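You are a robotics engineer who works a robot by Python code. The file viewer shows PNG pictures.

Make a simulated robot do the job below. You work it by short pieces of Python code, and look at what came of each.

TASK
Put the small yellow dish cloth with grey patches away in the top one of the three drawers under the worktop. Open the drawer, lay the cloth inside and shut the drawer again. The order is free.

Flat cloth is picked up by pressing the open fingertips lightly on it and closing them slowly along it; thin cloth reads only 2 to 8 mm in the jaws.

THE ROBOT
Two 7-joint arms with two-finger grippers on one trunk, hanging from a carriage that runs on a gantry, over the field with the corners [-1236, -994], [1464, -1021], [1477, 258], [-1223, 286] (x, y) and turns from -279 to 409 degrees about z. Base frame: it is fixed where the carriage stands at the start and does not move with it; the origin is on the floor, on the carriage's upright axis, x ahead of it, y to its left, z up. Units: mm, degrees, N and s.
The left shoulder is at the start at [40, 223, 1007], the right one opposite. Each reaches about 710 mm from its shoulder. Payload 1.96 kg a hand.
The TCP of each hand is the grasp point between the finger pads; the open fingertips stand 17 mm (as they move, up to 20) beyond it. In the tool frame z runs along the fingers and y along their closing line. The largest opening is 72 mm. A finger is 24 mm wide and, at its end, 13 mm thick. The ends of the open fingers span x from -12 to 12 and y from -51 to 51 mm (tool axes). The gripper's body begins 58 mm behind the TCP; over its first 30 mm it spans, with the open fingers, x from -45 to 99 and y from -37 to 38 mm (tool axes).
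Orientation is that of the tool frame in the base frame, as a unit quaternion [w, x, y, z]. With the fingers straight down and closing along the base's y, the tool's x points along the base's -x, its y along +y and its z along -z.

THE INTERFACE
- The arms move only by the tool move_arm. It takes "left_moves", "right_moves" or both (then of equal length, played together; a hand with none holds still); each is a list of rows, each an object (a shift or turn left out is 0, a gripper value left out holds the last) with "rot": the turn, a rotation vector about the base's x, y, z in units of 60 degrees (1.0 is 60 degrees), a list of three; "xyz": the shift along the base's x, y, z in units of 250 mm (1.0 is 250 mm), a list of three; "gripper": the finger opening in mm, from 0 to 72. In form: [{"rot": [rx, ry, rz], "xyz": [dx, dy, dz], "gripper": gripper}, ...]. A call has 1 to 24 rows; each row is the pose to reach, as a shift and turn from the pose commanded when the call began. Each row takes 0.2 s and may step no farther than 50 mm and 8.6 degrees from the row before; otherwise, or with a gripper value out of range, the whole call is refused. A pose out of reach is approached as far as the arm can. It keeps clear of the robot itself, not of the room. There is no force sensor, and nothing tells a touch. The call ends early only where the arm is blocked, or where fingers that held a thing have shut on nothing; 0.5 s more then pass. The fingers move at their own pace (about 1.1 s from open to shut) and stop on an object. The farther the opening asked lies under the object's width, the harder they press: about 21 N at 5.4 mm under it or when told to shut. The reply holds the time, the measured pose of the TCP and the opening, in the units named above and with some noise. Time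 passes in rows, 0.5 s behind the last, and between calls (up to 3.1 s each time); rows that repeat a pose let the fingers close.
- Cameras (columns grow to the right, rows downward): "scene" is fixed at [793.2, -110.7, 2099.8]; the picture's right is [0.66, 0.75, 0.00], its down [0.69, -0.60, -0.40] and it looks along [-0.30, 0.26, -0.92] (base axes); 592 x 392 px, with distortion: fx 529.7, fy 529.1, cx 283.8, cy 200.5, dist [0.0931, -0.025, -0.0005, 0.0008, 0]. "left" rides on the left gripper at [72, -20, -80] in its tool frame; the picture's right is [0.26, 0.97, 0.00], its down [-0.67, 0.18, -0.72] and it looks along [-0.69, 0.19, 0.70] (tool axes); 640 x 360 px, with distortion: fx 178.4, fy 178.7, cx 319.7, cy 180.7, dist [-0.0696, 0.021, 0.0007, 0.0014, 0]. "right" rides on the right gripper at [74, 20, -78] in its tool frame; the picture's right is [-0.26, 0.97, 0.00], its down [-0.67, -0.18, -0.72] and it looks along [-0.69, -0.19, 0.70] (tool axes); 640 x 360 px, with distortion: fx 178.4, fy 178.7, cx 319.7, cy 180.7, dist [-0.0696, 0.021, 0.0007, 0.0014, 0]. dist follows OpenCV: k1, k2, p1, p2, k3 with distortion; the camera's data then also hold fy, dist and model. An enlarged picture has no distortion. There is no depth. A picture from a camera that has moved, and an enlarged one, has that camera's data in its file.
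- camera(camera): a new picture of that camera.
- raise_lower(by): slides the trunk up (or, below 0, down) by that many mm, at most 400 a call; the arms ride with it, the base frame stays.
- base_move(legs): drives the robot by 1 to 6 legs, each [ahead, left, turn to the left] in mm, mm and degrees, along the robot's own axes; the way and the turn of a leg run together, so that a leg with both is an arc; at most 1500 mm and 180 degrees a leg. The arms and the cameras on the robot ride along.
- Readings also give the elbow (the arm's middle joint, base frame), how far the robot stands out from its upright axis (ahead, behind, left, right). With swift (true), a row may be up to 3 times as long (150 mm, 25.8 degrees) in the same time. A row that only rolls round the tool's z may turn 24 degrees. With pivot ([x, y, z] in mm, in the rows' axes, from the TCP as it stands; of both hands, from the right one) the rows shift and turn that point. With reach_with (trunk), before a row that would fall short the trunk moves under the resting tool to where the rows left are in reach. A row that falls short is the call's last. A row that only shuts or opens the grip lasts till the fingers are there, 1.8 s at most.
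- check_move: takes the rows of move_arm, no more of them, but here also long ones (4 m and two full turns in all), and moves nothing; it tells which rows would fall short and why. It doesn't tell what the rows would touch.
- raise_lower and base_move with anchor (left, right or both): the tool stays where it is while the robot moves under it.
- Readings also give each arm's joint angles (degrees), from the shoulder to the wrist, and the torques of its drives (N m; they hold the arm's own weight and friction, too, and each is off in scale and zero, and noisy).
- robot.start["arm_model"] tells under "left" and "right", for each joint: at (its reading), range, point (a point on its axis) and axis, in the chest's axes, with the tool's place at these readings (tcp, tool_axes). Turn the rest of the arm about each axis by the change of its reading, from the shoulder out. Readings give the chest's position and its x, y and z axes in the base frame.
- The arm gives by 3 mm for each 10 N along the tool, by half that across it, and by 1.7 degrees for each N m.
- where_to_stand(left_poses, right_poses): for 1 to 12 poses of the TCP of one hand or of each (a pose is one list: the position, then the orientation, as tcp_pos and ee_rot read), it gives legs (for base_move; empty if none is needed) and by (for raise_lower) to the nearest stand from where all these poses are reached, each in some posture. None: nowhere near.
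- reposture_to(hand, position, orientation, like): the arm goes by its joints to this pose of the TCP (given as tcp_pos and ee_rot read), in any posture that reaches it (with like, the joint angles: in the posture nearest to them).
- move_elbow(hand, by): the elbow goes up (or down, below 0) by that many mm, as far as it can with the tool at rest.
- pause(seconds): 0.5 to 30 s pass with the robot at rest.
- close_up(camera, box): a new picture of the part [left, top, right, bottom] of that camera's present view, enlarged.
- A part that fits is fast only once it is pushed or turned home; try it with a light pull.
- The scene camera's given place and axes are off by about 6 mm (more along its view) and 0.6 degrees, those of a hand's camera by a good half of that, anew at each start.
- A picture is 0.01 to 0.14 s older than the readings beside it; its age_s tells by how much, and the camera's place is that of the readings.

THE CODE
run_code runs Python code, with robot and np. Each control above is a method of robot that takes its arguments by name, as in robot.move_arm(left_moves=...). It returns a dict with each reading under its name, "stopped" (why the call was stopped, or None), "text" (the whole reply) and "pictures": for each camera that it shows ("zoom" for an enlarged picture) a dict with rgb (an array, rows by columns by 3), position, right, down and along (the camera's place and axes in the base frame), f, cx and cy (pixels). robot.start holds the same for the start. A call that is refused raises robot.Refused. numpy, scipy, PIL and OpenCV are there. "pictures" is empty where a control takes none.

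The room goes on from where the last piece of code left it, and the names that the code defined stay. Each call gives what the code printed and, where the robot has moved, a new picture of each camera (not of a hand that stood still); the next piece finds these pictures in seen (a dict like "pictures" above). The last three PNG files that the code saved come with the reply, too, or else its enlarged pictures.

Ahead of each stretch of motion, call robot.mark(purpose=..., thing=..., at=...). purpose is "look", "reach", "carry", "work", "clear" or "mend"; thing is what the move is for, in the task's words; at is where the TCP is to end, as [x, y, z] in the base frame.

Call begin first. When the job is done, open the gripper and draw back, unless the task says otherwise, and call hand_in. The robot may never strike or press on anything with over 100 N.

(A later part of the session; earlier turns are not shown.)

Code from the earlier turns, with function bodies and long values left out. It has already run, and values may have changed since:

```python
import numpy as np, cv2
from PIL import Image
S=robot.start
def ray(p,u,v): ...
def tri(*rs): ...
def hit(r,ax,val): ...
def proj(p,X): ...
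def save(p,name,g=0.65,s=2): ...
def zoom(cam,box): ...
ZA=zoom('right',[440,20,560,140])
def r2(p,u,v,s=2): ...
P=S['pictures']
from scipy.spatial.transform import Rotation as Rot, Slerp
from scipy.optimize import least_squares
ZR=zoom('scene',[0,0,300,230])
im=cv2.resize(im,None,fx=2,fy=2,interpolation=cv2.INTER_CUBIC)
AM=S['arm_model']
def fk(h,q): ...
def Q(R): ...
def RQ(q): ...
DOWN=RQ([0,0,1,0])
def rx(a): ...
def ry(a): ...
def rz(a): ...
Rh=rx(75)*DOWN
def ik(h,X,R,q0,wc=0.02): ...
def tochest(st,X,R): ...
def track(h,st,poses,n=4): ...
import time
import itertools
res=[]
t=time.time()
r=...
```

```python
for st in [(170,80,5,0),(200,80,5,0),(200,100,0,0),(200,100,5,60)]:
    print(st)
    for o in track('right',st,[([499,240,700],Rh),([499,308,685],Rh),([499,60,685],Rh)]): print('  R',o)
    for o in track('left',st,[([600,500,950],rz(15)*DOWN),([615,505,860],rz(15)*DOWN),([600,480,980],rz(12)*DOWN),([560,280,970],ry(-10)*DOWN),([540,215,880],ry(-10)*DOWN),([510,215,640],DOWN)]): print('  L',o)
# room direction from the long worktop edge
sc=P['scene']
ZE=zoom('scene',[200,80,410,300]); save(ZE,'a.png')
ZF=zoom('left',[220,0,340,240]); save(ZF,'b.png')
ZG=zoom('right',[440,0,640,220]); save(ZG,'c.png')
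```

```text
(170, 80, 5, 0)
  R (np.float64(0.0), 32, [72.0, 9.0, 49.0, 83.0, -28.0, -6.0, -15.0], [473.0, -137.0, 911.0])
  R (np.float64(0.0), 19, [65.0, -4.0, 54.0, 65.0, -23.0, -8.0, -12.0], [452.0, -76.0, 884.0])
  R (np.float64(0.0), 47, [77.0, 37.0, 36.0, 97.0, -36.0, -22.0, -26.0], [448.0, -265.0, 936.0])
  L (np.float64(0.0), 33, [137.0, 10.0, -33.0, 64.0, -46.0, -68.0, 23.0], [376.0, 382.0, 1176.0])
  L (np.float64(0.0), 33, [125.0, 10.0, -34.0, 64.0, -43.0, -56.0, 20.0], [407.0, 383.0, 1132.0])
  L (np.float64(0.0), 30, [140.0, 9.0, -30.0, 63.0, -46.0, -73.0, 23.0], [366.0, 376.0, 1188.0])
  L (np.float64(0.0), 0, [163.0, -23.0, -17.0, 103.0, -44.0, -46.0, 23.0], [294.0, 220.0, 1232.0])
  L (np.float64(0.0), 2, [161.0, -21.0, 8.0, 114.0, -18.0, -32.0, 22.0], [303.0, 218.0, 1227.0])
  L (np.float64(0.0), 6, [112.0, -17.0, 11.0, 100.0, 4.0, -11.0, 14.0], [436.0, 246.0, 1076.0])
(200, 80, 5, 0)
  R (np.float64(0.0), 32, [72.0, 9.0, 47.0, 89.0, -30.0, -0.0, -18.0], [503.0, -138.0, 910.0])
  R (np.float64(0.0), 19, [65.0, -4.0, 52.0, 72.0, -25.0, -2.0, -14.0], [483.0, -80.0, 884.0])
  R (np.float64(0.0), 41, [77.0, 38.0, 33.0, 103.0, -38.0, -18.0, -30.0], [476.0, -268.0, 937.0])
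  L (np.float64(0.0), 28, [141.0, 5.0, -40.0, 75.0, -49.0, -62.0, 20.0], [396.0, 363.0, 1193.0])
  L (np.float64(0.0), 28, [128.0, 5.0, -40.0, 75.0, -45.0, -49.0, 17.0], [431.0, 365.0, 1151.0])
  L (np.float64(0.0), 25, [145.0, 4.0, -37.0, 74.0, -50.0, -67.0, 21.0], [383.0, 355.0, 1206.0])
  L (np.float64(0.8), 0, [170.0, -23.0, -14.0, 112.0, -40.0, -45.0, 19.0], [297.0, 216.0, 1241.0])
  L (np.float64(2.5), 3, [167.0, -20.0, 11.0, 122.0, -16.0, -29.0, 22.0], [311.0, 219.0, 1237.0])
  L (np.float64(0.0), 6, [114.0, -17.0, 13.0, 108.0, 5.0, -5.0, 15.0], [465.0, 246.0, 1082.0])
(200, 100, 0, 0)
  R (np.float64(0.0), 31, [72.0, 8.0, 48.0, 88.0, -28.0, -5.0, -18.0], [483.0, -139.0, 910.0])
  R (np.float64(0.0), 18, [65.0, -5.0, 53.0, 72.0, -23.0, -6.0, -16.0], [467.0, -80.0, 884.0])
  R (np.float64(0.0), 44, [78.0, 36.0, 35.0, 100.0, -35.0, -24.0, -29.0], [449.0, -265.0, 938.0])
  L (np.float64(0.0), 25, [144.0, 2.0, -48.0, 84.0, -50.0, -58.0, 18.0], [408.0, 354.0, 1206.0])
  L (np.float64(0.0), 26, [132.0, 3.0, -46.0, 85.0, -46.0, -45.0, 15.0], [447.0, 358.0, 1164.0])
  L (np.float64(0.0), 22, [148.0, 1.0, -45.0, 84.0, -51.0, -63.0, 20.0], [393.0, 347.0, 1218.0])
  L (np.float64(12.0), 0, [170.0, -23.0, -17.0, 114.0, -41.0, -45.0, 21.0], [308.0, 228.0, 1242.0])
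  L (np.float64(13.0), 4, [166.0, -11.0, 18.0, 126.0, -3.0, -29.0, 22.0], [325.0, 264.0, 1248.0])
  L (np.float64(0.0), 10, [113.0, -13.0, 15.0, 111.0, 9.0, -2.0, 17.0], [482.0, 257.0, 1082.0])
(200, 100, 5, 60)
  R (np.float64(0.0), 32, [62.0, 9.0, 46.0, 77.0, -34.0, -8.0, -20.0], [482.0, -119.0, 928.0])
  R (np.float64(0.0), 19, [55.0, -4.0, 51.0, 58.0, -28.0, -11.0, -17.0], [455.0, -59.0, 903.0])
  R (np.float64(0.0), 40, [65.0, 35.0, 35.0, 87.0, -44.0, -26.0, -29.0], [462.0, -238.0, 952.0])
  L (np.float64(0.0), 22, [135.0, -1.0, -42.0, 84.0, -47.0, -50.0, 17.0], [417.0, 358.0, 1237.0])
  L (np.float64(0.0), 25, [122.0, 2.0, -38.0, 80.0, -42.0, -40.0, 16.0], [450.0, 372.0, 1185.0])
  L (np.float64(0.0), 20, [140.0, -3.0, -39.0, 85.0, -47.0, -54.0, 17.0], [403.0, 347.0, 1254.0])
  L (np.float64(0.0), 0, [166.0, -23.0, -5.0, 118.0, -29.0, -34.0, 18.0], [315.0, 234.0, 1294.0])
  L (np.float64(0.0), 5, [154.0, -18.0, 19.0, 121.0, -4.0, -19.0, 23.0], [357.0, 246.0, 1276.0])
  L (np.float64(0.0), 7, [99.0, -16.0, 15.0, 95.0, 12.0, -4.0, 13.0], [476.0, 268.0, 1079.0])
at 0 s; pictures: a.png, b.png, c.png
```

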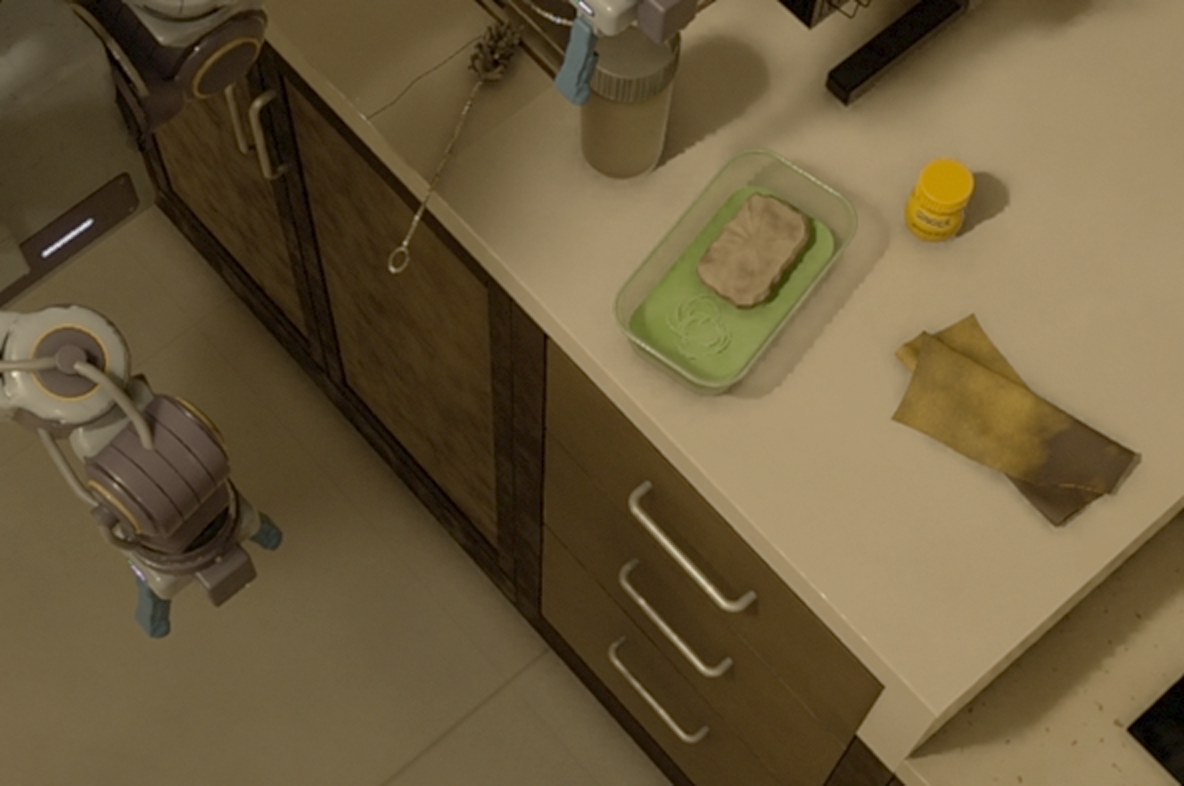

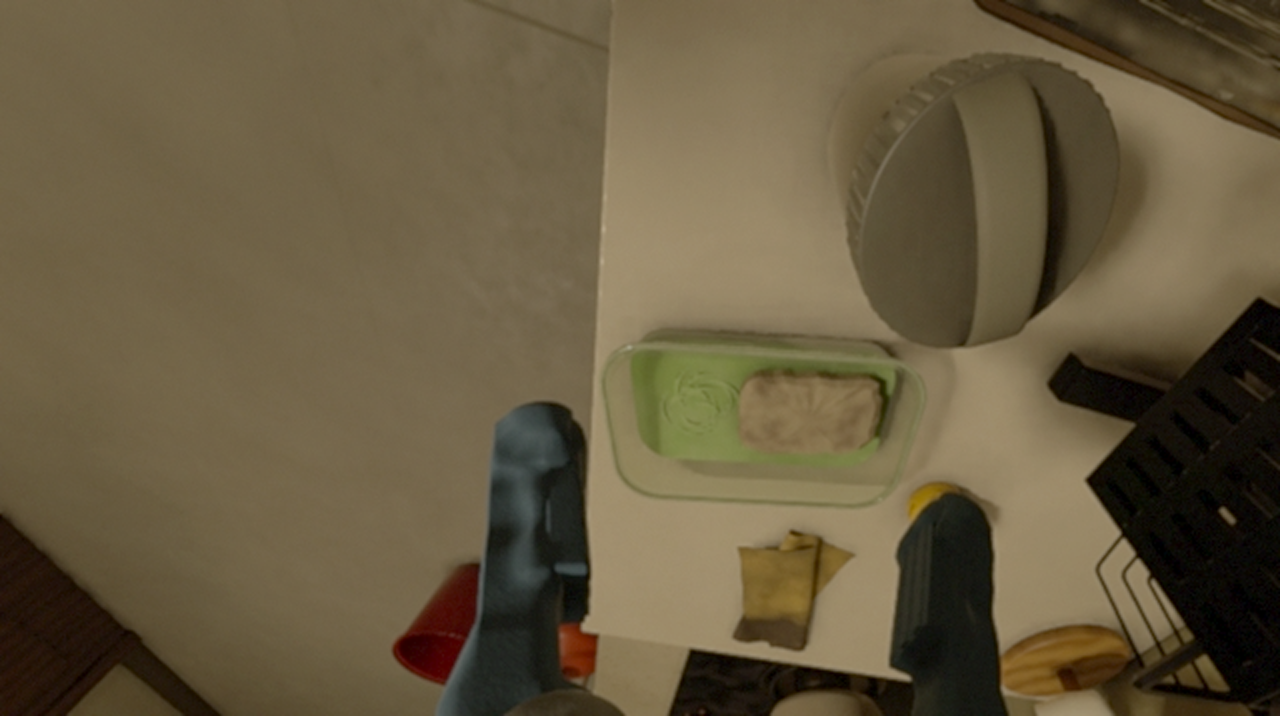

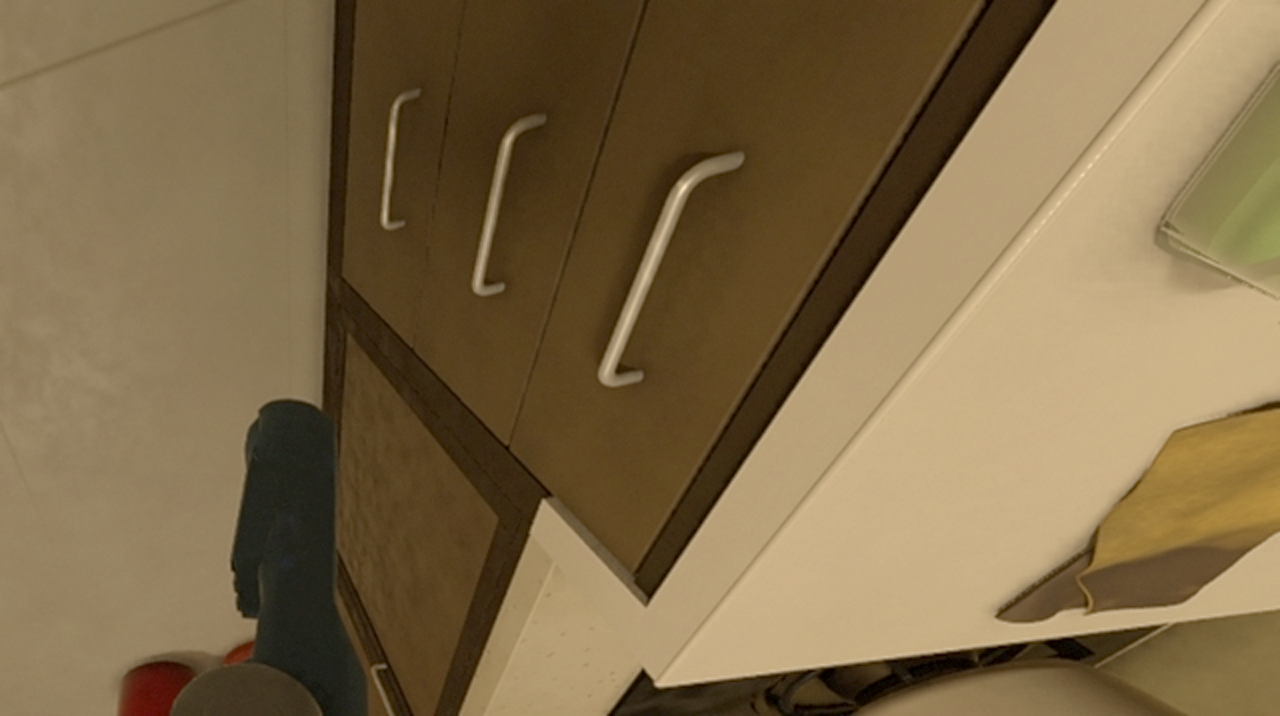

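```python
ZH=zoom('scene',[220,75,320,165]); save(ZH,'a.png')
for z in (840,870,900,940):
    a=hit(r2(ZE,400,260),2,z); b=hit(r2(ZE,495,50),2,z)
    print(z,a,b,proj(P['left'],[a,b]).round(),proj(P['right'],[a,b]).round())
print('edge scene',[hit(r2(ZE,*uv),2,838) for uv in [(272,30),(556,322),(935,713)]])
print('edge left',[hit(r2(ZF,*uv),2,838) for uv in [(612,5),(601,240),(590,420),(584,628)]])
print('edge right',[hit(r2(ZG,*uv),2,838) for uv in [(1218,3),(900,385),(657,683)]])
ZI=zoom('left',[150,0,400,100]); save(ZI,'b.png')
```

```text
840 [219.4 271.3 840. ] [123.5 448.3 840. ] [[ 238.  -29.]
 [ 415. -113.]] [[  21539.  -23590.]
 [-739943.  700602.]]
870 [233.1 262.2 870. ] [139.4 435.  870. ] [[221. -18.]
 [403. -99.]] [[  39284.  -38929.]
 [-251806.  220717.]]
900 [246.7 253.1 900. ] [155.4 421.7 900. ] [[203.  -5.]
 [389. -85.]] [[ 89634. -78611.]
 [-95508.  76805.]]
940 [264.9 241.  940. ] [176.7 403.9 940. ] [[173.  14.]
 [367. -64.]] [[ 491772. -349023.]
 [ -29309.   20741.]]
edge scene [array([ -8.7, 327.4, 838. ]), array([334.8, 326.1, 838. ]), array([726.9, 323.9, 838. ])]
edge left [array([235. , 311.9, 838. ]), array([332. , 311.1, 838. ]), array([456.6, 308.2, 838. ]), array([734.8, 309.1, 838. ])]
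edge right [array([373.7, 317.3, 838. ]), array([489.4, 313.9, 838. ]), array([719. , 310.9, 838. ])]
at 0 s; pictures: a.png, b.png
```

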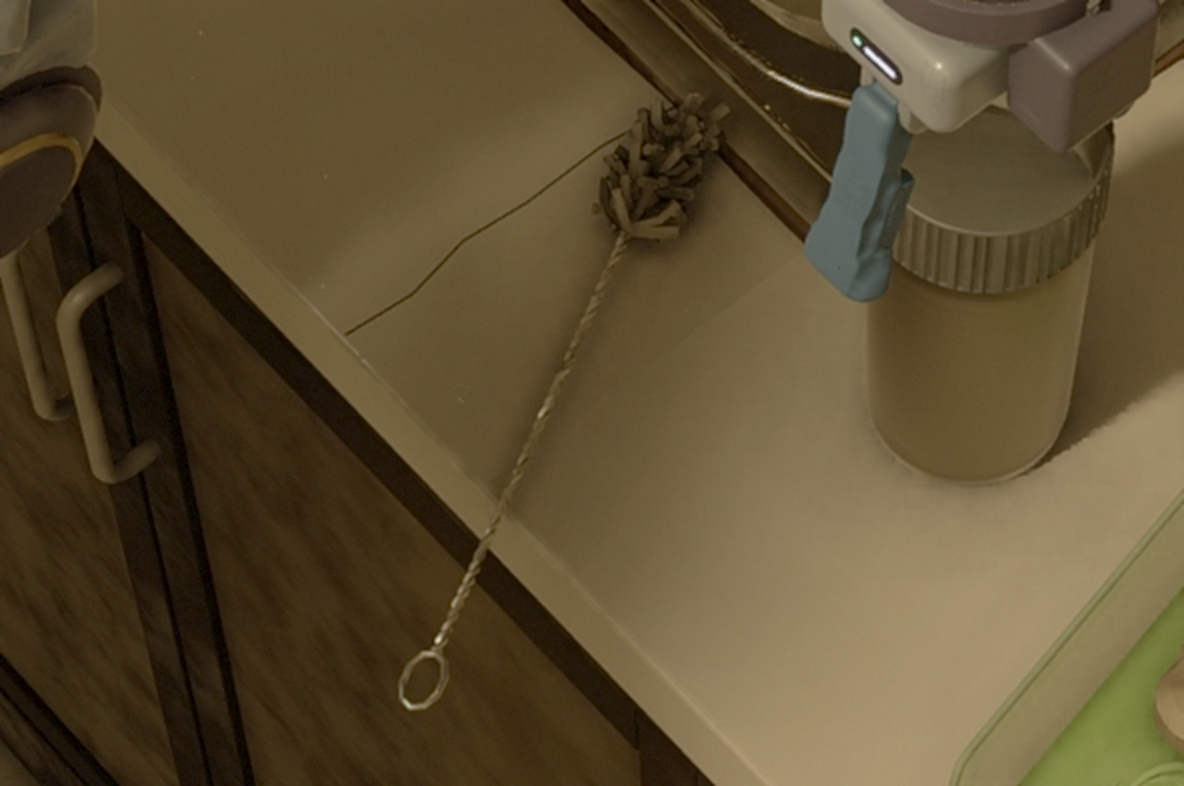

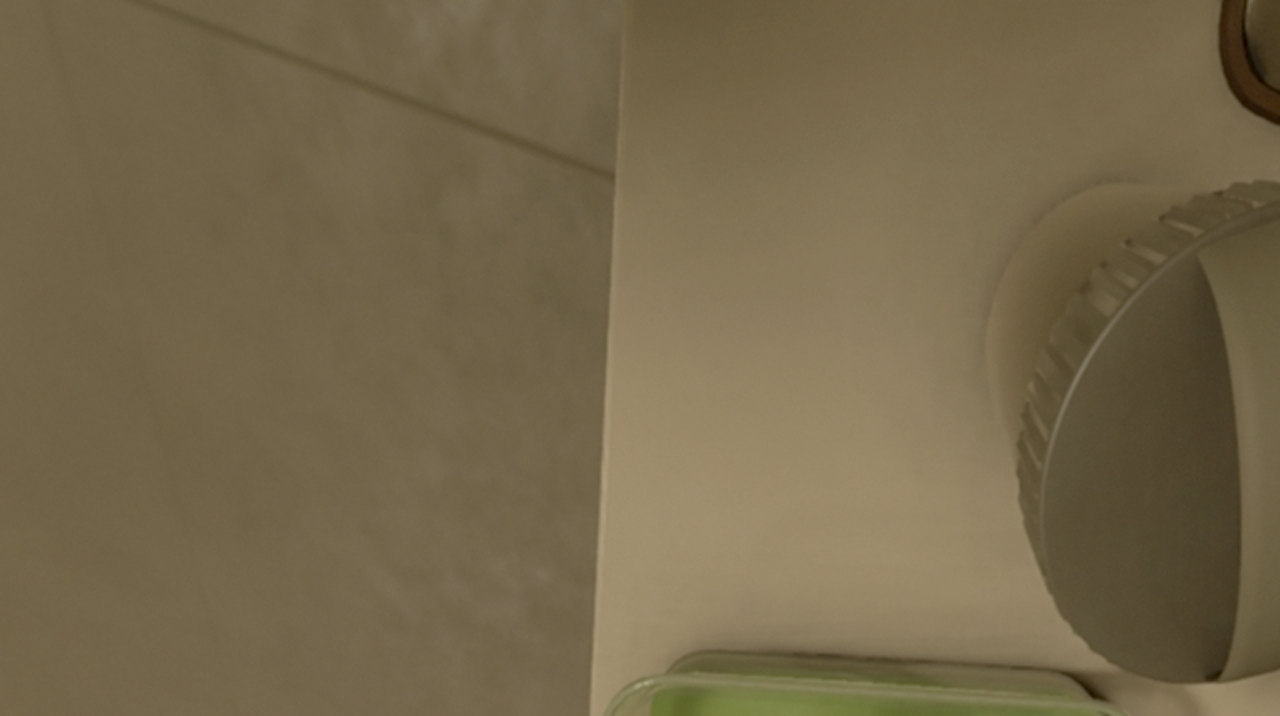

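```python
print('chest lower front corner',[hit(r2(ZR,690,465),0,x) for x in (80,95,110)])
st=(170,70,6,0)
def rows_for(X0,R0,poses,grips=None):
    rows=[]
    for i,(X,R) in enumerate(poses):
        r={'xyz':((np.array(X,float)-X0)/250).tolist(),'rot':(np.degrees((R*R0.inv()).as_rotvec())/60).tolist()}
        if grips is not None and grips[i] is not None: r['gripper']=float(grips[i])
        rows.append(r)
    return rows
def emu(poses):
    out=[]
    for X,R in poses:
        X,R=tochest(st,X,R); out.append((X+[0,0,1007],R))
    return out
print(robot.check_move(right_moves=rows_for(np.array(S['right_tcp_pos']),DOWN,emu([([499,240,700],Rh),([499,308,685],Rh),([499,60,685],Rh)])))['text'])
print(robot.check_move(left_moves=rows_for(np.array(S['left_tcp_pos']),DOWN,emu([([600,500,950],rz(15)*DOWN),([615,505,855],rz(15)*DOWN),([610,490,980],rz(12)*DOWN),([580,280,970],ry(-12)*DOWN),([560,215,880],ry(-12)*DOWN),([520,215,640],DOWN)])))['text'])
```

```text
chest lower front corner [array([ 80. , 150.8, 880. ]), array([ 95. , 145.3, 905.7]), array([110. , 139.8, 931.4])]
every row is in reach
left hand would fall short: row 4 (row 4: the arm would meet the robot's body; short by 50.0 mm and 4.0 degrees; another posture of the arm reaches the last pose; with reach_with the robot looks for a place from which the rows are in reach)
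at 0 s; pictures: scene
```

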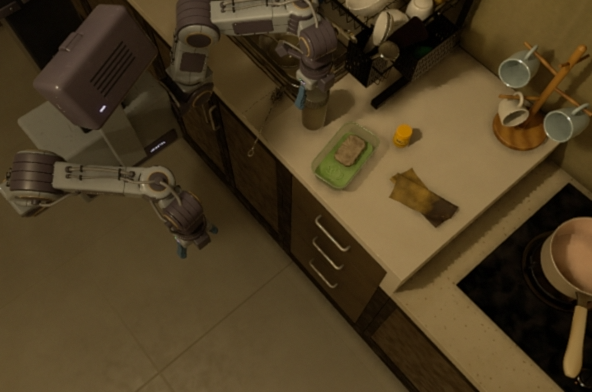

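```python
Lp=[([600,500,950],rz(15)*DOWN),([615,505,855],rz(15)*DOWN),([610,490,980],rz(12)*DOWN),([580,280,970],ry(-12)*DOWN),([560,215,880],ry(-12)*DOWN),([520,215,640],DOWN)]
Rp=[([499,240,700],Rh),([499,308,685],Rh)]+[([499,60,685],Rh)]*4
for st in [(170,70,6,0),(170,90,0,0),(200,60,0,0),(200,40,3,0),(220,40,0,0),(200,70,4,50),(150,60,6,0)]:
    print(st,robot.check_move(right_moves=rows_for(np.array(S['right_tcp_pos']),DOWN,emu(Rp)),left_moves=rows_for(np.array(S['left_tcp_pos']),DOWN,emu(Lp)))['text'])
```

```text
(170, 70, 6, 0) left hand would fall short: row 4 (row 4: the arm would meet the robot's body; short by 51.0 mm and 4.0 degrees; another posture of the arm reaches the last pose; with reach_with the robot looks for a place from which the rows are in reach)
(170, 90, 0, 0) left hand would fall short: row 4 (row 4: the arm would meet the robot's body; short by 64.0 mm and 5.0 degrees; another posture of the arm reaches the last pose; with reach_with the robot looks for a place from which the rows are in reach)
(200, 60, 0, 0) left hand would fall short: row 4 (row 4: the arm would meet the robot's body; short by 75.0 mm and 6.0 degrees; another posture of the arm reaches the last pose; with reach_with the robot looks for a place from which the rows are in reach)
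(200, 40, 3, 0) left hand would fall short: row 4 (row 4: the arm would meet the robot's body; short by 61.0 mm and 4.0 degrees; another posture of the arm reaches the last pose; with reach_with the robot looks for a place from which the rows are in reach)
(220, 40, 0, 0) left hand would fall short: row 4, 5, 6 (row 4: the arm would meet the robot's body; short by 73.0 mm and 5.0 degrees; another posture of the arm reaches the last pose; with reach_with the robot looks for a place from which the rows are in reach)
(200, 70, 4, 50) left hand would fall short: row 4 (row 4: the arm would meet the robot's body; short by 86.0 mm and 6.0 degrees; another posture of the arm reaches the last pose; with reach_with the robot looks for a place from which the rows are in reach)
(150, 60, 6, 0) left hand would fall short: row 4 (row 4: the arm would meet the robot's body; short by 28.0 mm and 2.0 degrees; another posture of the arm reaches the last pose; with reach_with the robot looks for a place from which the rows are in reach)
at 0 s; pictures: scene
```

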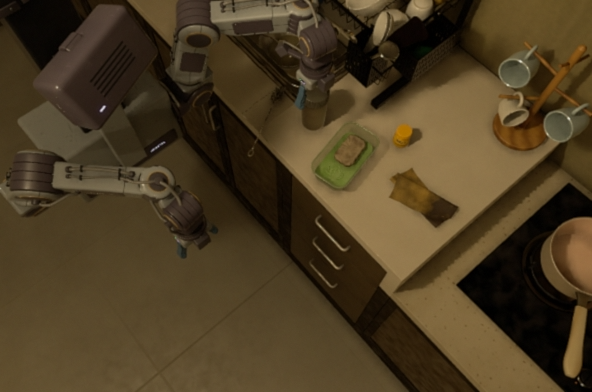

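```python
Lp=[([600,500,950],rz(15)*DOWN),([615,505,855],rz(15)*DOWN),([615,490,980],rz(12)*DOWN),([610,270,970],DOWN),([580,220,900],DOWN),([540,215,780],DOWN),([520,215,640],DOWN)]
Rp=[([499,240,700],Rh),([499,308,685],Rh)]+[([499,60,685],Rh)]*5
for st in [(170,70,6,0),(160,70,6,0),(150,70,6,0),(150,90,3,0),(140,70,8,0),(150,100,0,0)]:
    print(st,robot.check_move(right_moves=rows_for(np.array(S['right_tcp_pos']),DOWN,emu(Rp)),left_moves=rows_for(np.array(S['left_tcp_pos']),DOWN,emu(Lp)))['text'])
    print('   ',track('right',st,Rp[:2])[-1],track('left',st,Lp[:2])[-1])
```

```text
(170, 70, 6, 0) left hand would fall short: row 5 (row 5: the arm would meet the robot's body; short by 51.0 mm and 0.0 degrees; another posture of the arm reaches the last pose; with reach_with the robot looks for a place from which the rows are in reach)
    (np.float64(0.0), 18, [65.0, -5.0, 54.0, 63.0, -23.0, -8.0, -11.0], [453.0, -77.0, 883.0]) (np.float64(0.0), 34, [123.0, 11.0, -32.0, 60.0, -42.0, -57.0, 19.0], [404.0, 384.0, 1123.0])
(160, 70, 6, 0) left hand would fall short: row 5 (row 5: the arm would meet the robot's body; short by 34.0 mm and 0.0 degrees; another posture of the arm reaches the last pose; with reach_with the robot looks for a place from which the rows are in reach)
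    (np.float64(0.0), 17, [65.0, -6.0, 55.0, 60.0, -23.0, -10.0, -11.0], [442.0, -75.0, 882.0]) (np.float64(0.0), 36, [121.0, 13.0, -29.0, 55.0, -40.0, -60.0, 20.0], [396.0, 390.0, 1115.0])
(150, 70, 6, 0) left hand would fall short: row 5 (row 5: the arm would meet the robot's body; short by 18.0 mm and 0.0 degrees; another posture of the arm reaches the last pose; with reach_with the robot looks for a place from which the rows are in reach)
    (np.float64(0.0), 17, [64.0, -6.0, 56.0, 57.0, -22.0, -13.0, -10.0], [431.0, -73.0, 881.0]) (np.float64(0.0), 37, [119.0, 14.0, -26.0, 50.0, -38.0, -64.0, 19.0], [388.0, 396.0, 1105.0])
(150, 90, 3, 0) left hand would fall short: row 5 (row 5: the arm would meet the robot's body; short by 28.0 mm and 0.0 degrees; another posture of the arm reaches the last pose; with reach_with the robot looks for a place from which the rows are in reach)
    (np.float64(0.0), 17, [64.0, -6.0, 56.0, 59.0, -22.0, -15.0, -12.0], [424.0, -71.0, 882.0]) (np.float64(0.0), 34, [123.0, 11.0, -32.0, 60.0, -41.0, -57.0, 21.0], [399.0, 393.0, 1124.0])
(140, 70, 8, 0) left hand would fall short: row 5 (row 5: the arm would meet the robot's body; short by 6.0 mm and 0.0 degrees; another posture of the arm reaches the last pose; with reach_with the robot looks for a place from which the rows are in reach)
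    (np.float64(0.0), 19, [65.0, -4.0, 56.0, 57.0, -23.0, -13.0, -9.0], [429.0, -71.0, 882.0]) (np.float64(0.0), 38, [114.0, 15.0, -18.0, 40.0, -33.0, -70.0, 17.0], [375.0, 404.0, 1084.0])
(150, 100, 0, 0) left hand would fall short: row 5 (row 5: the arm would meet the robot's body; short by 34.0 mm and 0.0 degrees; another posture of the arm reaches the last pose; with reach_with the robot looks for a place from which the rows are in reach)
    (np.float64(0.0), 16, [64.0, -7.0, 56.0, 57.0, -20.0, -17.0, -12.0], [413.0, -68.0, 881.0]) (np.float64(0.0), 34, [125.0, 11.0, -37.0, 67.0, -43.0, -54.0, 21.0], [409.0, 387.0, 1136.0])
at 0 s; pictures: scene
```

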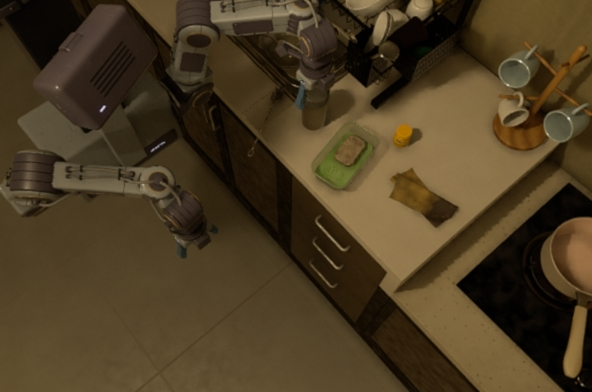

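```python
for nm,Lv in [('A',[([615,270,970],DOWN),([615,220,900],DOWN),([590,215,790],DOWN),([520,215,640],DOWN)]),
              ('B',[([595,270,970],ry(6)*DOWN),([575,220,900],ry(12)*DOWN),([545,215,780],ry(10)*DOWN),([510,215,640],ry(3)*DOWN)])]:
  Lp=[([600,500,950],rz(15)*DOWN),([615,505,855],rz(15)*DOWN),([615,490,980],rz(12)*DOWN)]+Lv
  for st in [(160,70,6,0),(150,70,6,0),(150,65,5,0)]:
    print(nm,st,robot.check_move(right_moves=rows_for(np.array(S['right_tcp_pos']),DOWN,emu(Rp)),left_moves=rows_for(np.array(S['left_tcp_pos']),DOWN,emu(Lp)))['text'])
```

```text
A (160, 70, 6, 0) every row is in reach
A (150, 70, 6, 0) every row is in reach
A (150, 65, 5, 0) every row is in reach
B (160, 70, 6, 0) every row is in reach
B (150, 70, 6, 0) every row is in reach
B (150, 65, 5, 0) every row is in reach
at 0 s; pictures: scene
```

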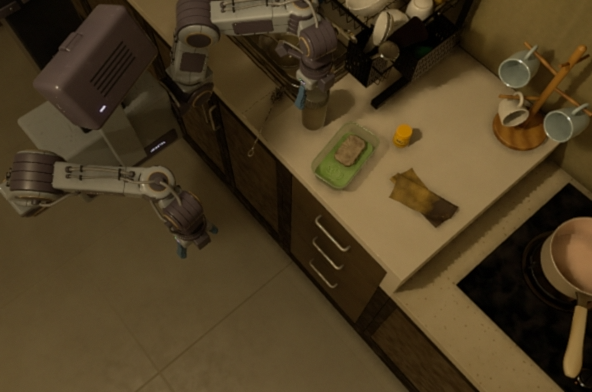

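```python
ZJ=zoom('scene',[300,0,480,120]); save(ZJ,'a.png',g=0.5)
ZK=zoom('left',[400,80,640,360]); save(ZK,'b.png',g=0.5)
```

```text
at 0 s; pictures: a.png, b.png
```

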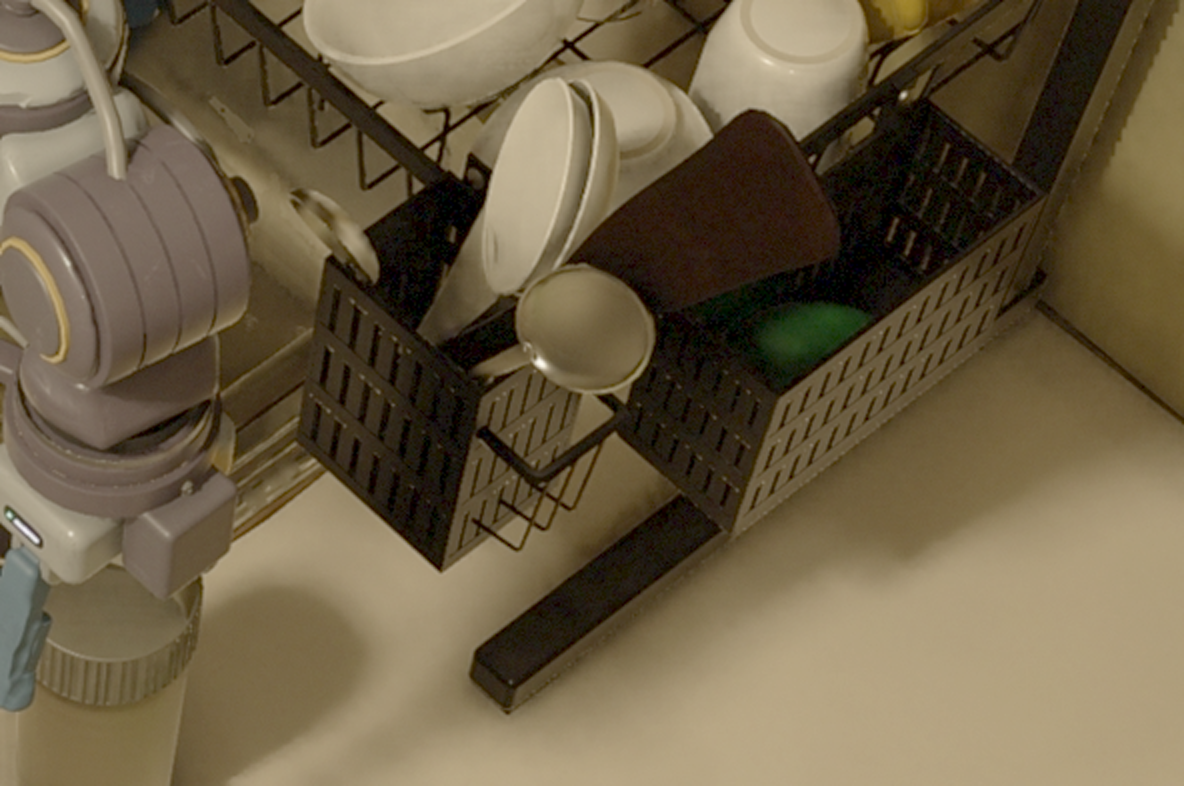

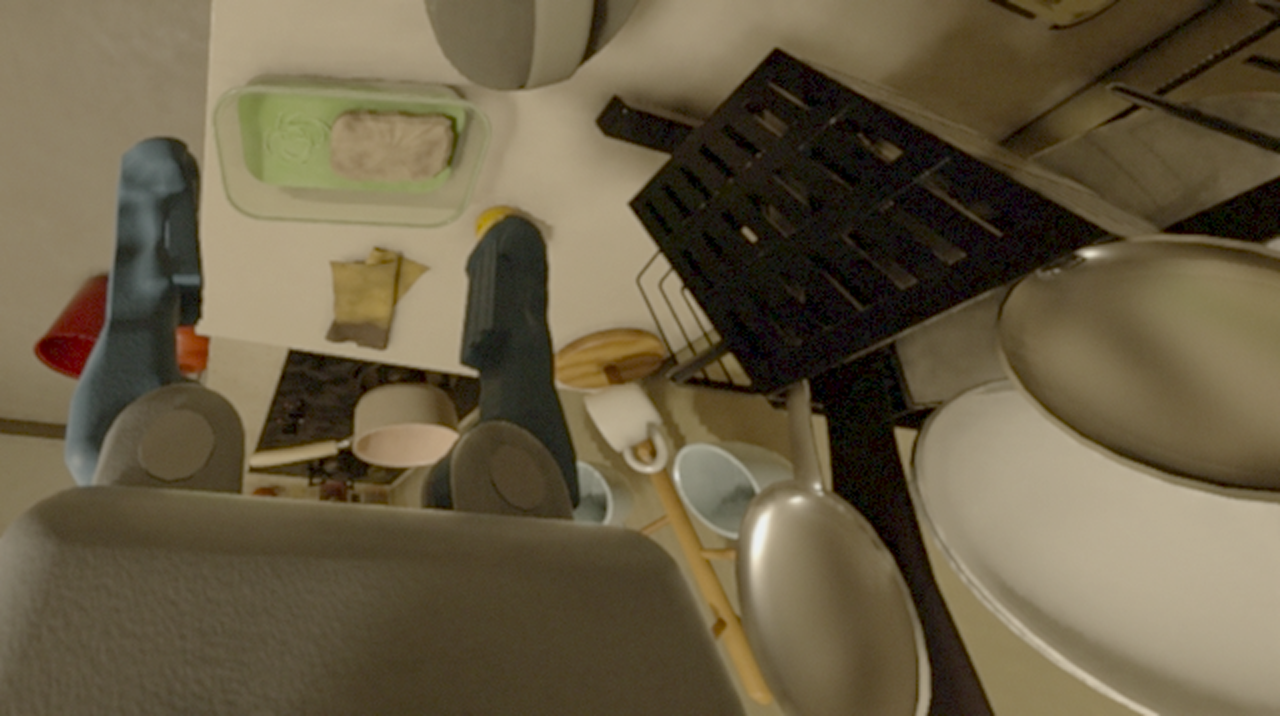

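```python
print('basket low -x',tri(r2(ZJ,298,440),r2(ZK,779,49)))
print('basket low +x',tri(r2(ZJ,442,570),r2(ZK,630,203)))
print('basket top +x',tri(r2(ZJ,478,388),r2(ZK,765,393)))
print('basket top -x',tri(r2(ZJ,328,258),r2(ZK,1115,237)))
print('spoon2 neck',tri(r2(ZJ,528,350),r2(ZK,808,485)))
print('spoon2 centre',tri(r2(ZJ,586,328),r2(ZK,830,610)))
print('spoon1 neck',tri(r2(ZJ,368,280),r2(ZK,1055,268)))
print('spoon1 centre',tri(r2(ZJ,338,232),r2(ZK,1200,360)))
print('spoon1 tip at y',[hit(r2(ZJ,295,192),1,y) for y in (470,490,510,530)])
print('foot',tri(r2(ZJ,507,688),r2(ZK,600,120)))
```

```text
basket low -x (array([245.1, 573.7, 973. ]), [2.9, 2.9])
basket low +x (array([329.7, 568.4, 978.1]), [1.0, 1.0])
basket top +x (array([ 329.1,  563.8, 1092.7]), [2.1, 2.1])
basket top -x (array([ 248.2,  565.8, 1092.8]), [5.9, 5.9])
spoon2 neck (array([ 340.4,  571. , 1119.9]), [3.1, 3.1])
spoon2 centre (array([ 359.5,  572.1, 1150.9]), [4.6, 4.6])
spoon1 neck (array([ 261.2,  574. , 1088.8]), [7.6, 7.6])
spoon1 centre (array([ 257.4,  557. , 1121.6]), [6.1, 6.1])
spoon1 tip at y [array([ 310.8,  470. , 1245. ]), array([ 294.2,  490. , 1215.5]), array([ 277.6,  510. , 1186.1]), array([ 260.9,  530. , 1156.6])]
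foot (array([337.4, 622.6, 845.3]), [3.3, 3.3])
at 0 s; pictures: none, as the robot has not moved
```

```python
from scipy.interpolate import PchipInterpolator
CMD={'left':(np.array([296.5,399.2,1090.4]),DOWN),'right':(np.array([368.2,-10.1,988.1]),DOWN)}
def path(h,wps,n=None,vmax=45,wmax=7.5):
    X0,R0=CMD[h]
    Xs=np.array([X0]+[np.array(w[0],float) for w in wps]); Rs=[R0]+[w[1] for w in wps]
    rv=np.array([np.degrees((R*R0.inv()).as_rotvec()) for R in Rs])
    d=np.maximum(np.linalg.norm(np.diff(Xs,axis=0),axis=1)/vmax,np.linalg.norm(np.diff(rv,axis=0),axis=1)/wmax)+1e-6
    s=np.r_[0,np.cumsum(d)]
    if n is None: n=int(min(24,max(2,np.ceil(s[-1]*1.3))))
    t=np.arange(1,n+1)/n; a=0.22
    e=np.where(t<a,t*t/(2*a),np.where(t>1-a,1-a-(1-t)**2/(2*a),t-a/2))/(1-a)
    Y=PchipInterpolator(s,np.c_[Xs,rv])(e*s[-1])
    return [(y[:3],Rot.from_rotvec(np.radians(y[3:]))*R0) for y in Y]
def go(left=None,right=None,lg=None,rg=None,check=False):
    kw={}
    for h,p,g in (('left',left,lg),('right',right,rg)):
        if p is not None:
            if g is not None and np.isscalar(g): g=[g]*len(p)
            kw[h+'_moves']=rows_for(*CMD[h],p,g)
    if check:
        t=robot.check_move(**kw)['text']; print(t); return t
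    r=robot.move_arm(**kw)
    for h,p in (('left',left),('right',right)):
        if p is not None:
            CMD[h]=(np.array(p[-1][0],float),p[-1][1]) if not r['stopped'] else (np.array(r[h+'_tcp_pos']),RQ(r[h+'_ee_rot']))
    print(r['text']); return r
st=(160,70,6,0)
Rh=rz(-0.57)*rx(75)*DOWN
Rc=rz(17)*DOWN
lp=path('left',emu([([575,480,1010],Rc)]),n=14)
rp=path('right',emu([([499,175,722],Rh)]),n=14)
if 'every row' in go(lp,rp,rg=42,check=True):
    robot.mark(purpose='reach',thing='handle of the top drawer',at=rp[-1][0].round().tolist())
    r1=go(lp,rp,rg=42)
```

```text
every row is in reach
time: 3.5
left_tcp_pos: [457.2, 363.1, 1011.8]
left_ee_rot: [0.0, -0.097, 0.995, 0.0]
left_finger_gap: 72.2
left_joint angles: [144.1, 10.8, -26.9, 61.5, -42.7, -79.1, 25.4]
left_joint torques: [12.6, -3.59, -0.05, -6.38, 0.04, 0.03, 0.04]
left_elbow: [209.7, 284.0, 1197.7]
right_tcp_pos: [348.5, 69.6, 721.0]
right_ee_rot: [0.034, 0.046, 0.792, 0.608]
right_finger_gap: 42.2
right_joint angles: [77.2, 21.9, 48.5, 95.3, -27.6, -7.2, -18.3]
right_joint torques: [11.54, -0.11, 6.54, 1.3, -1.87, -0.31, -0.02]
right_elbow: [275.9, -301.0, 936.0]
left joints allow a turn about the tool's z of: [240.0, -260.0]
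right joints allow a turn about the tool's z of: [240.0, -180.0]
trunk travel left (down, up): [-330.0, 510.0]
robot x, y, heading: [0.0, -0.0, 0.0]
stands out: [504.0, 94.0, 422.0, 372.0]
chest position: [-0.6, 0.6, 1006.6]
chest axes: [[1.0, 0.0, 0.0], [0.0, 1.0, 0.0], [0.0, 0.0, 1.0]]
at 3 s; pictures: scene, right, left
```

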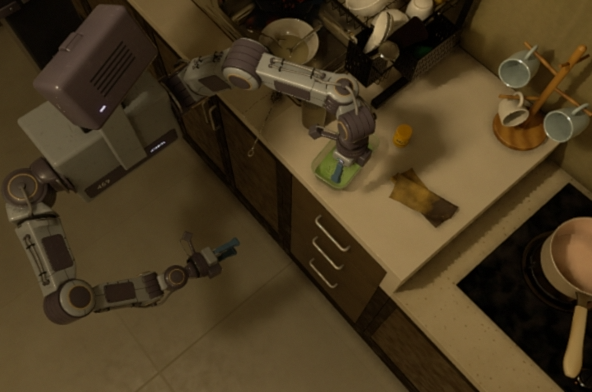

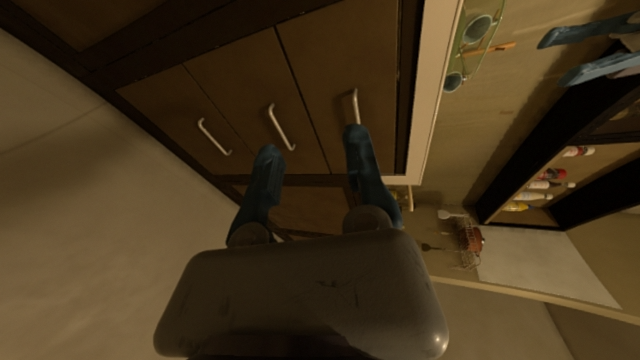

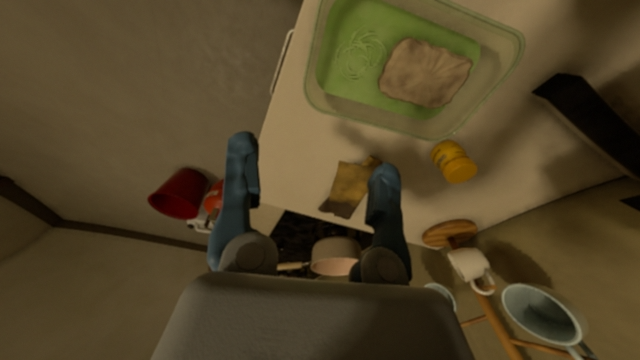

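```python
V1=dict(seen)
R1=zoom('right',[250,60,410,170]); L1=zoom('left',[290,140,410,230]); L1h=zoom('left',[240,10,340,110])
robot.mark(purpose='reach',thing='handle of the top drawer',at=[499,175,722])
r2_=robot.base_move(legs=[[163.4,61.5,6]]); print(r2_['text'])
for h in ('left','right'): CMD[h]=(np.array(r2_[h+'_tcp_pos']),RQ(r2_[h+'_ee_rot']))
R2=zoom('right',[230,0,430,130]); 
save(R1,'a.png'); save(R2,'b.png'); save(L1h,'c.png')
```

```text
time: 5.4
left_tcp_pos: [575.2, 479.2, 1010.7]
left_ee_rot: [-0.001, -0.148, 0.989, 0.001]
left_finger_gap: 72.2
left_joint angles: [144.1, 10.7, -27.0, 61.6, -42.8, -78.9, 25.3]
left_joint torques: [12.97, -3.92, -0.29, -6.15, -0.03, 0.04, 0.03]
left_elbow: [337.4, 374.8, 1200.5]
right_tcp_pos: [497.1, 174.6, 721.8]
right_ee_rot: [0.003, 0.005, 0.792, 0.61]
right_finger_gap: 42.2
right_joint angles: [77.3, 21.9, 48.5, 95.4, -27.7, -7.2, -18.3]
right_joint torques: [11.76, -0.14, 6.35, 1.53, -1.83, -0.23, -0.07]
right_elbow: [465.1, -202.0, 933.1]
trunk travel left (down, up): [-330.0, 510.0]
robot x, y, heading: [158.0, 69.2, 6.0]
stands out: [503.0, 94.0, 422.0, 372.0]
chest position: [158.6, 70.0, 1006.9]
chest axes: [[0.9947, 0.1027, -0.0003], [-0.1027, 0.9947, -0.0002], [0.0003, 0.0002, 1.0]]
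at 5 s; pictures: scene, right, left, a.png, b.png, c.png
```

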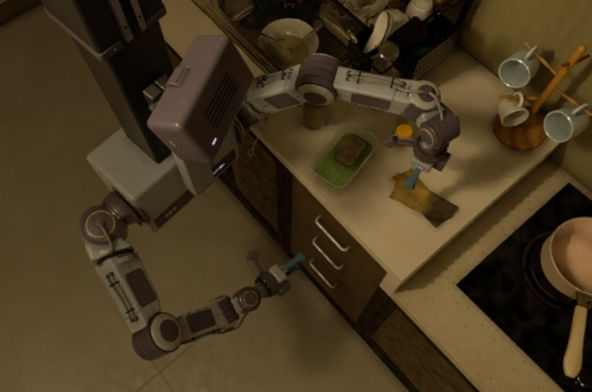

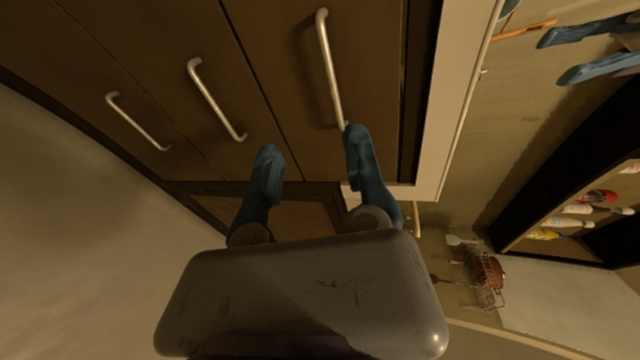

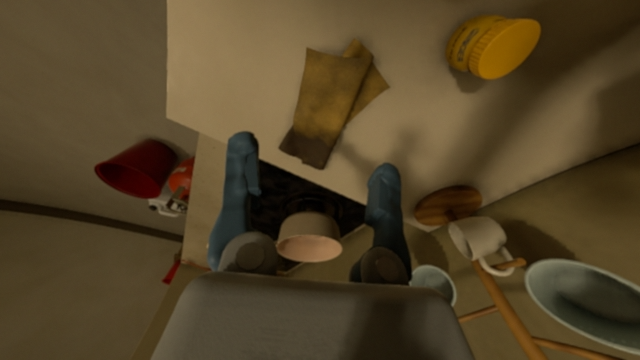

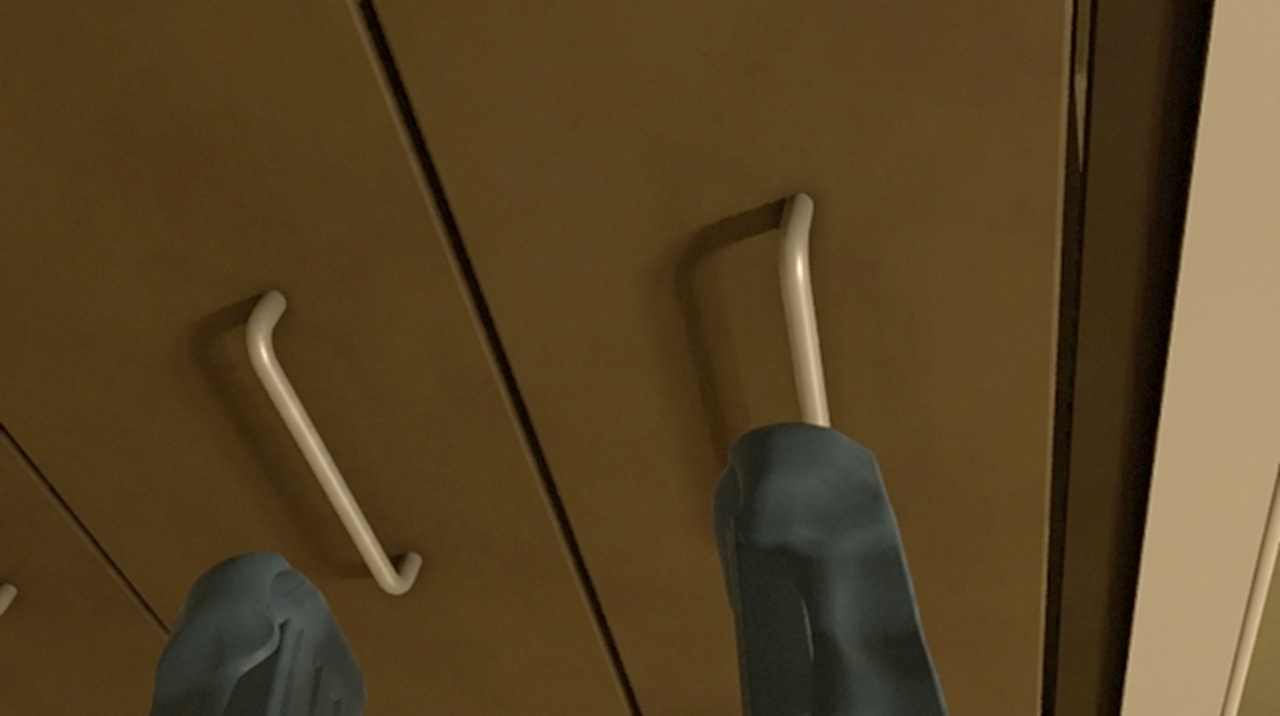

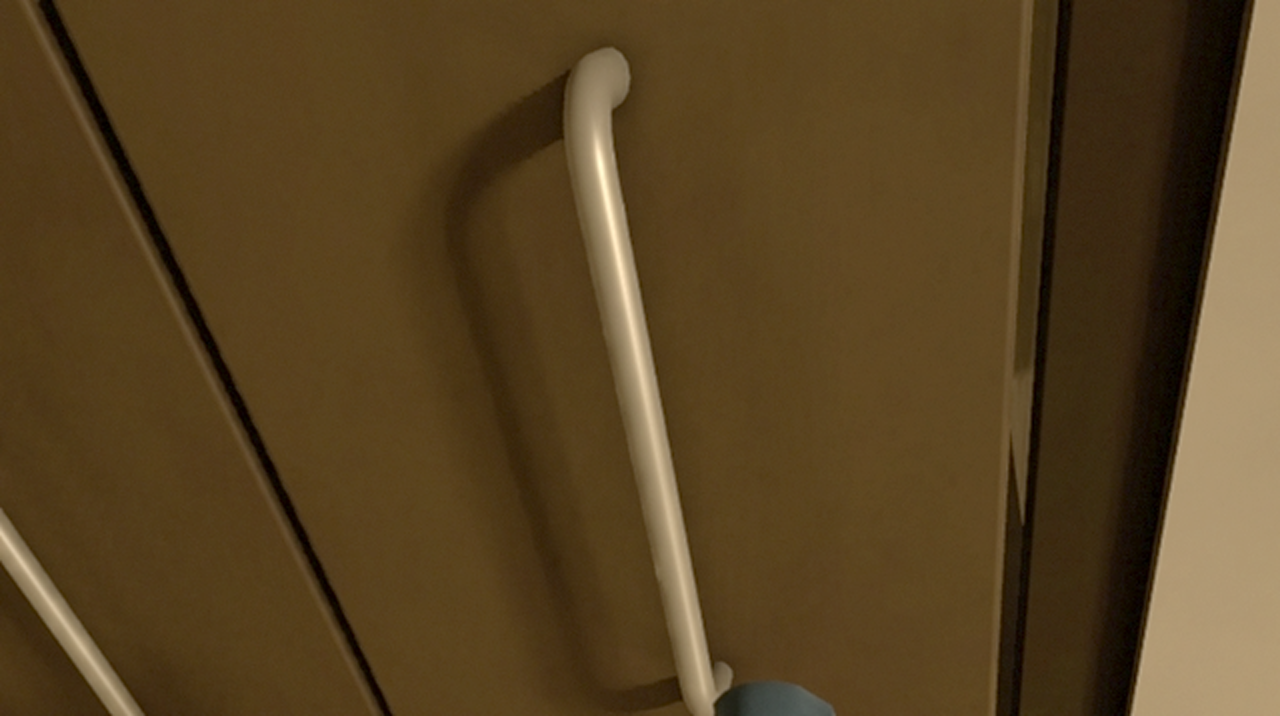

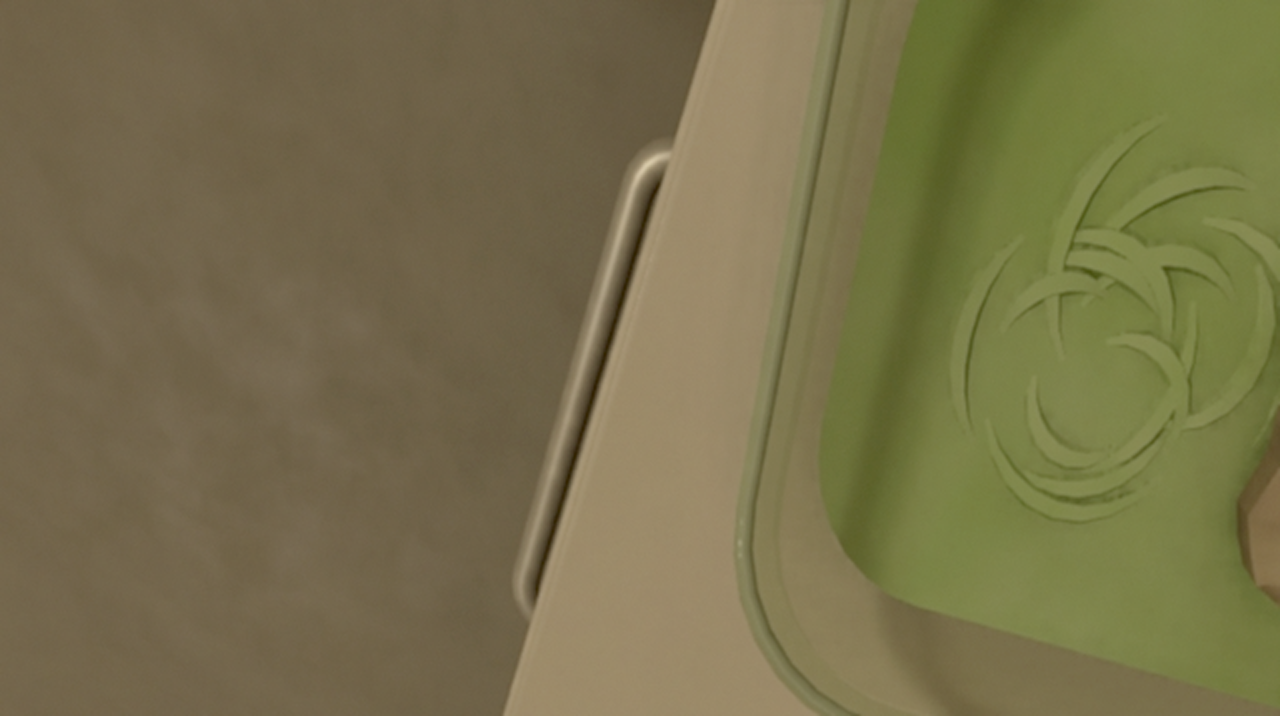

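```python
V2=dict(seen)
print('foot-x',tri(r2(ZA,750,170),r2(R1,800,207),r2(R2,607,78)))
print('foot-x R1R2',tri(r2(R1,800,207),r2(R2,607,78)),'ZA R2',tri(r2(ZA,750,170),r2(R2,607,78)))
print('foot+x',tri(r2(ZA,568,563),r2(R2,722,674)))
def plane(p,a,b):
    o,d1=r2(p,*a); _,d2=r2(p,*b); n=np.cross(d1,d2); n/=np.linalg.norm(n); return n,n@o
pl={'ZA':plane(ZA,(632,255),(516,540)),'R1':plane(R1,(795,275),(815,420)),'R2':plane(R2,(595,180),(693,670)),'L':plane(L1h,(630,215),(532,560))}
def line(keys,pl=pl,xs=(450,500,550)):
    out=[]
    for x in xs:
        A=np.array([pl[k][0][1:] for k in keys]); b=np.array([pl[k][1]-pl[k][0][0]*x for k in keys])
        out.append(np.r_[x,np.linalg.lstsq(A,b,rcond=None)[0]].round(1))
    return out
for ks in (['ZA','R2'],['ZA','R1'],['L','R2'],list(pl)): print(ks,line(ks))
L2=zoom('left',[250,25,420,180]); save(L2,'a.png'); save(L1,'b.png')
```

```text
foot-x (array([428.3, 320.5, 706.1]), [1.9, 2.7, 1.4])
foot-x R1R2 (array([429.8, 329.3, 704.8]), [0.2, 0.2]) ZA R2 (array([429.1, 317.6, 707.4]), [0.4, 0.4])
foot+x (array([544.1, 313.4, 709.9]), [1.3, 1.3])
['ZA', 'R2'] [array([450. , 293.2, 708.6]), array([500. , 292.9, 708.4]), array([550. , 292.7, 708.3])]
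['ZA', 'R1'] [array([450. , 294.5, 707. ]), array([500. , 294.6, 706.4]), array([550. , 294.7, 705.8])]
['L', 'R2'] [array([450. , 298.3, 707.2]), array([500., 298., 707.]), array([550. , 297.7, 706.8])]
['ZA', 'R1', 'R2', 'L'] [array([450. , 297.2, 706.4]), array([500. , 296.9, 706. ]), array([550. , 296.7, 705.7])]
at 5 s; pictures: a.png, b.png
```

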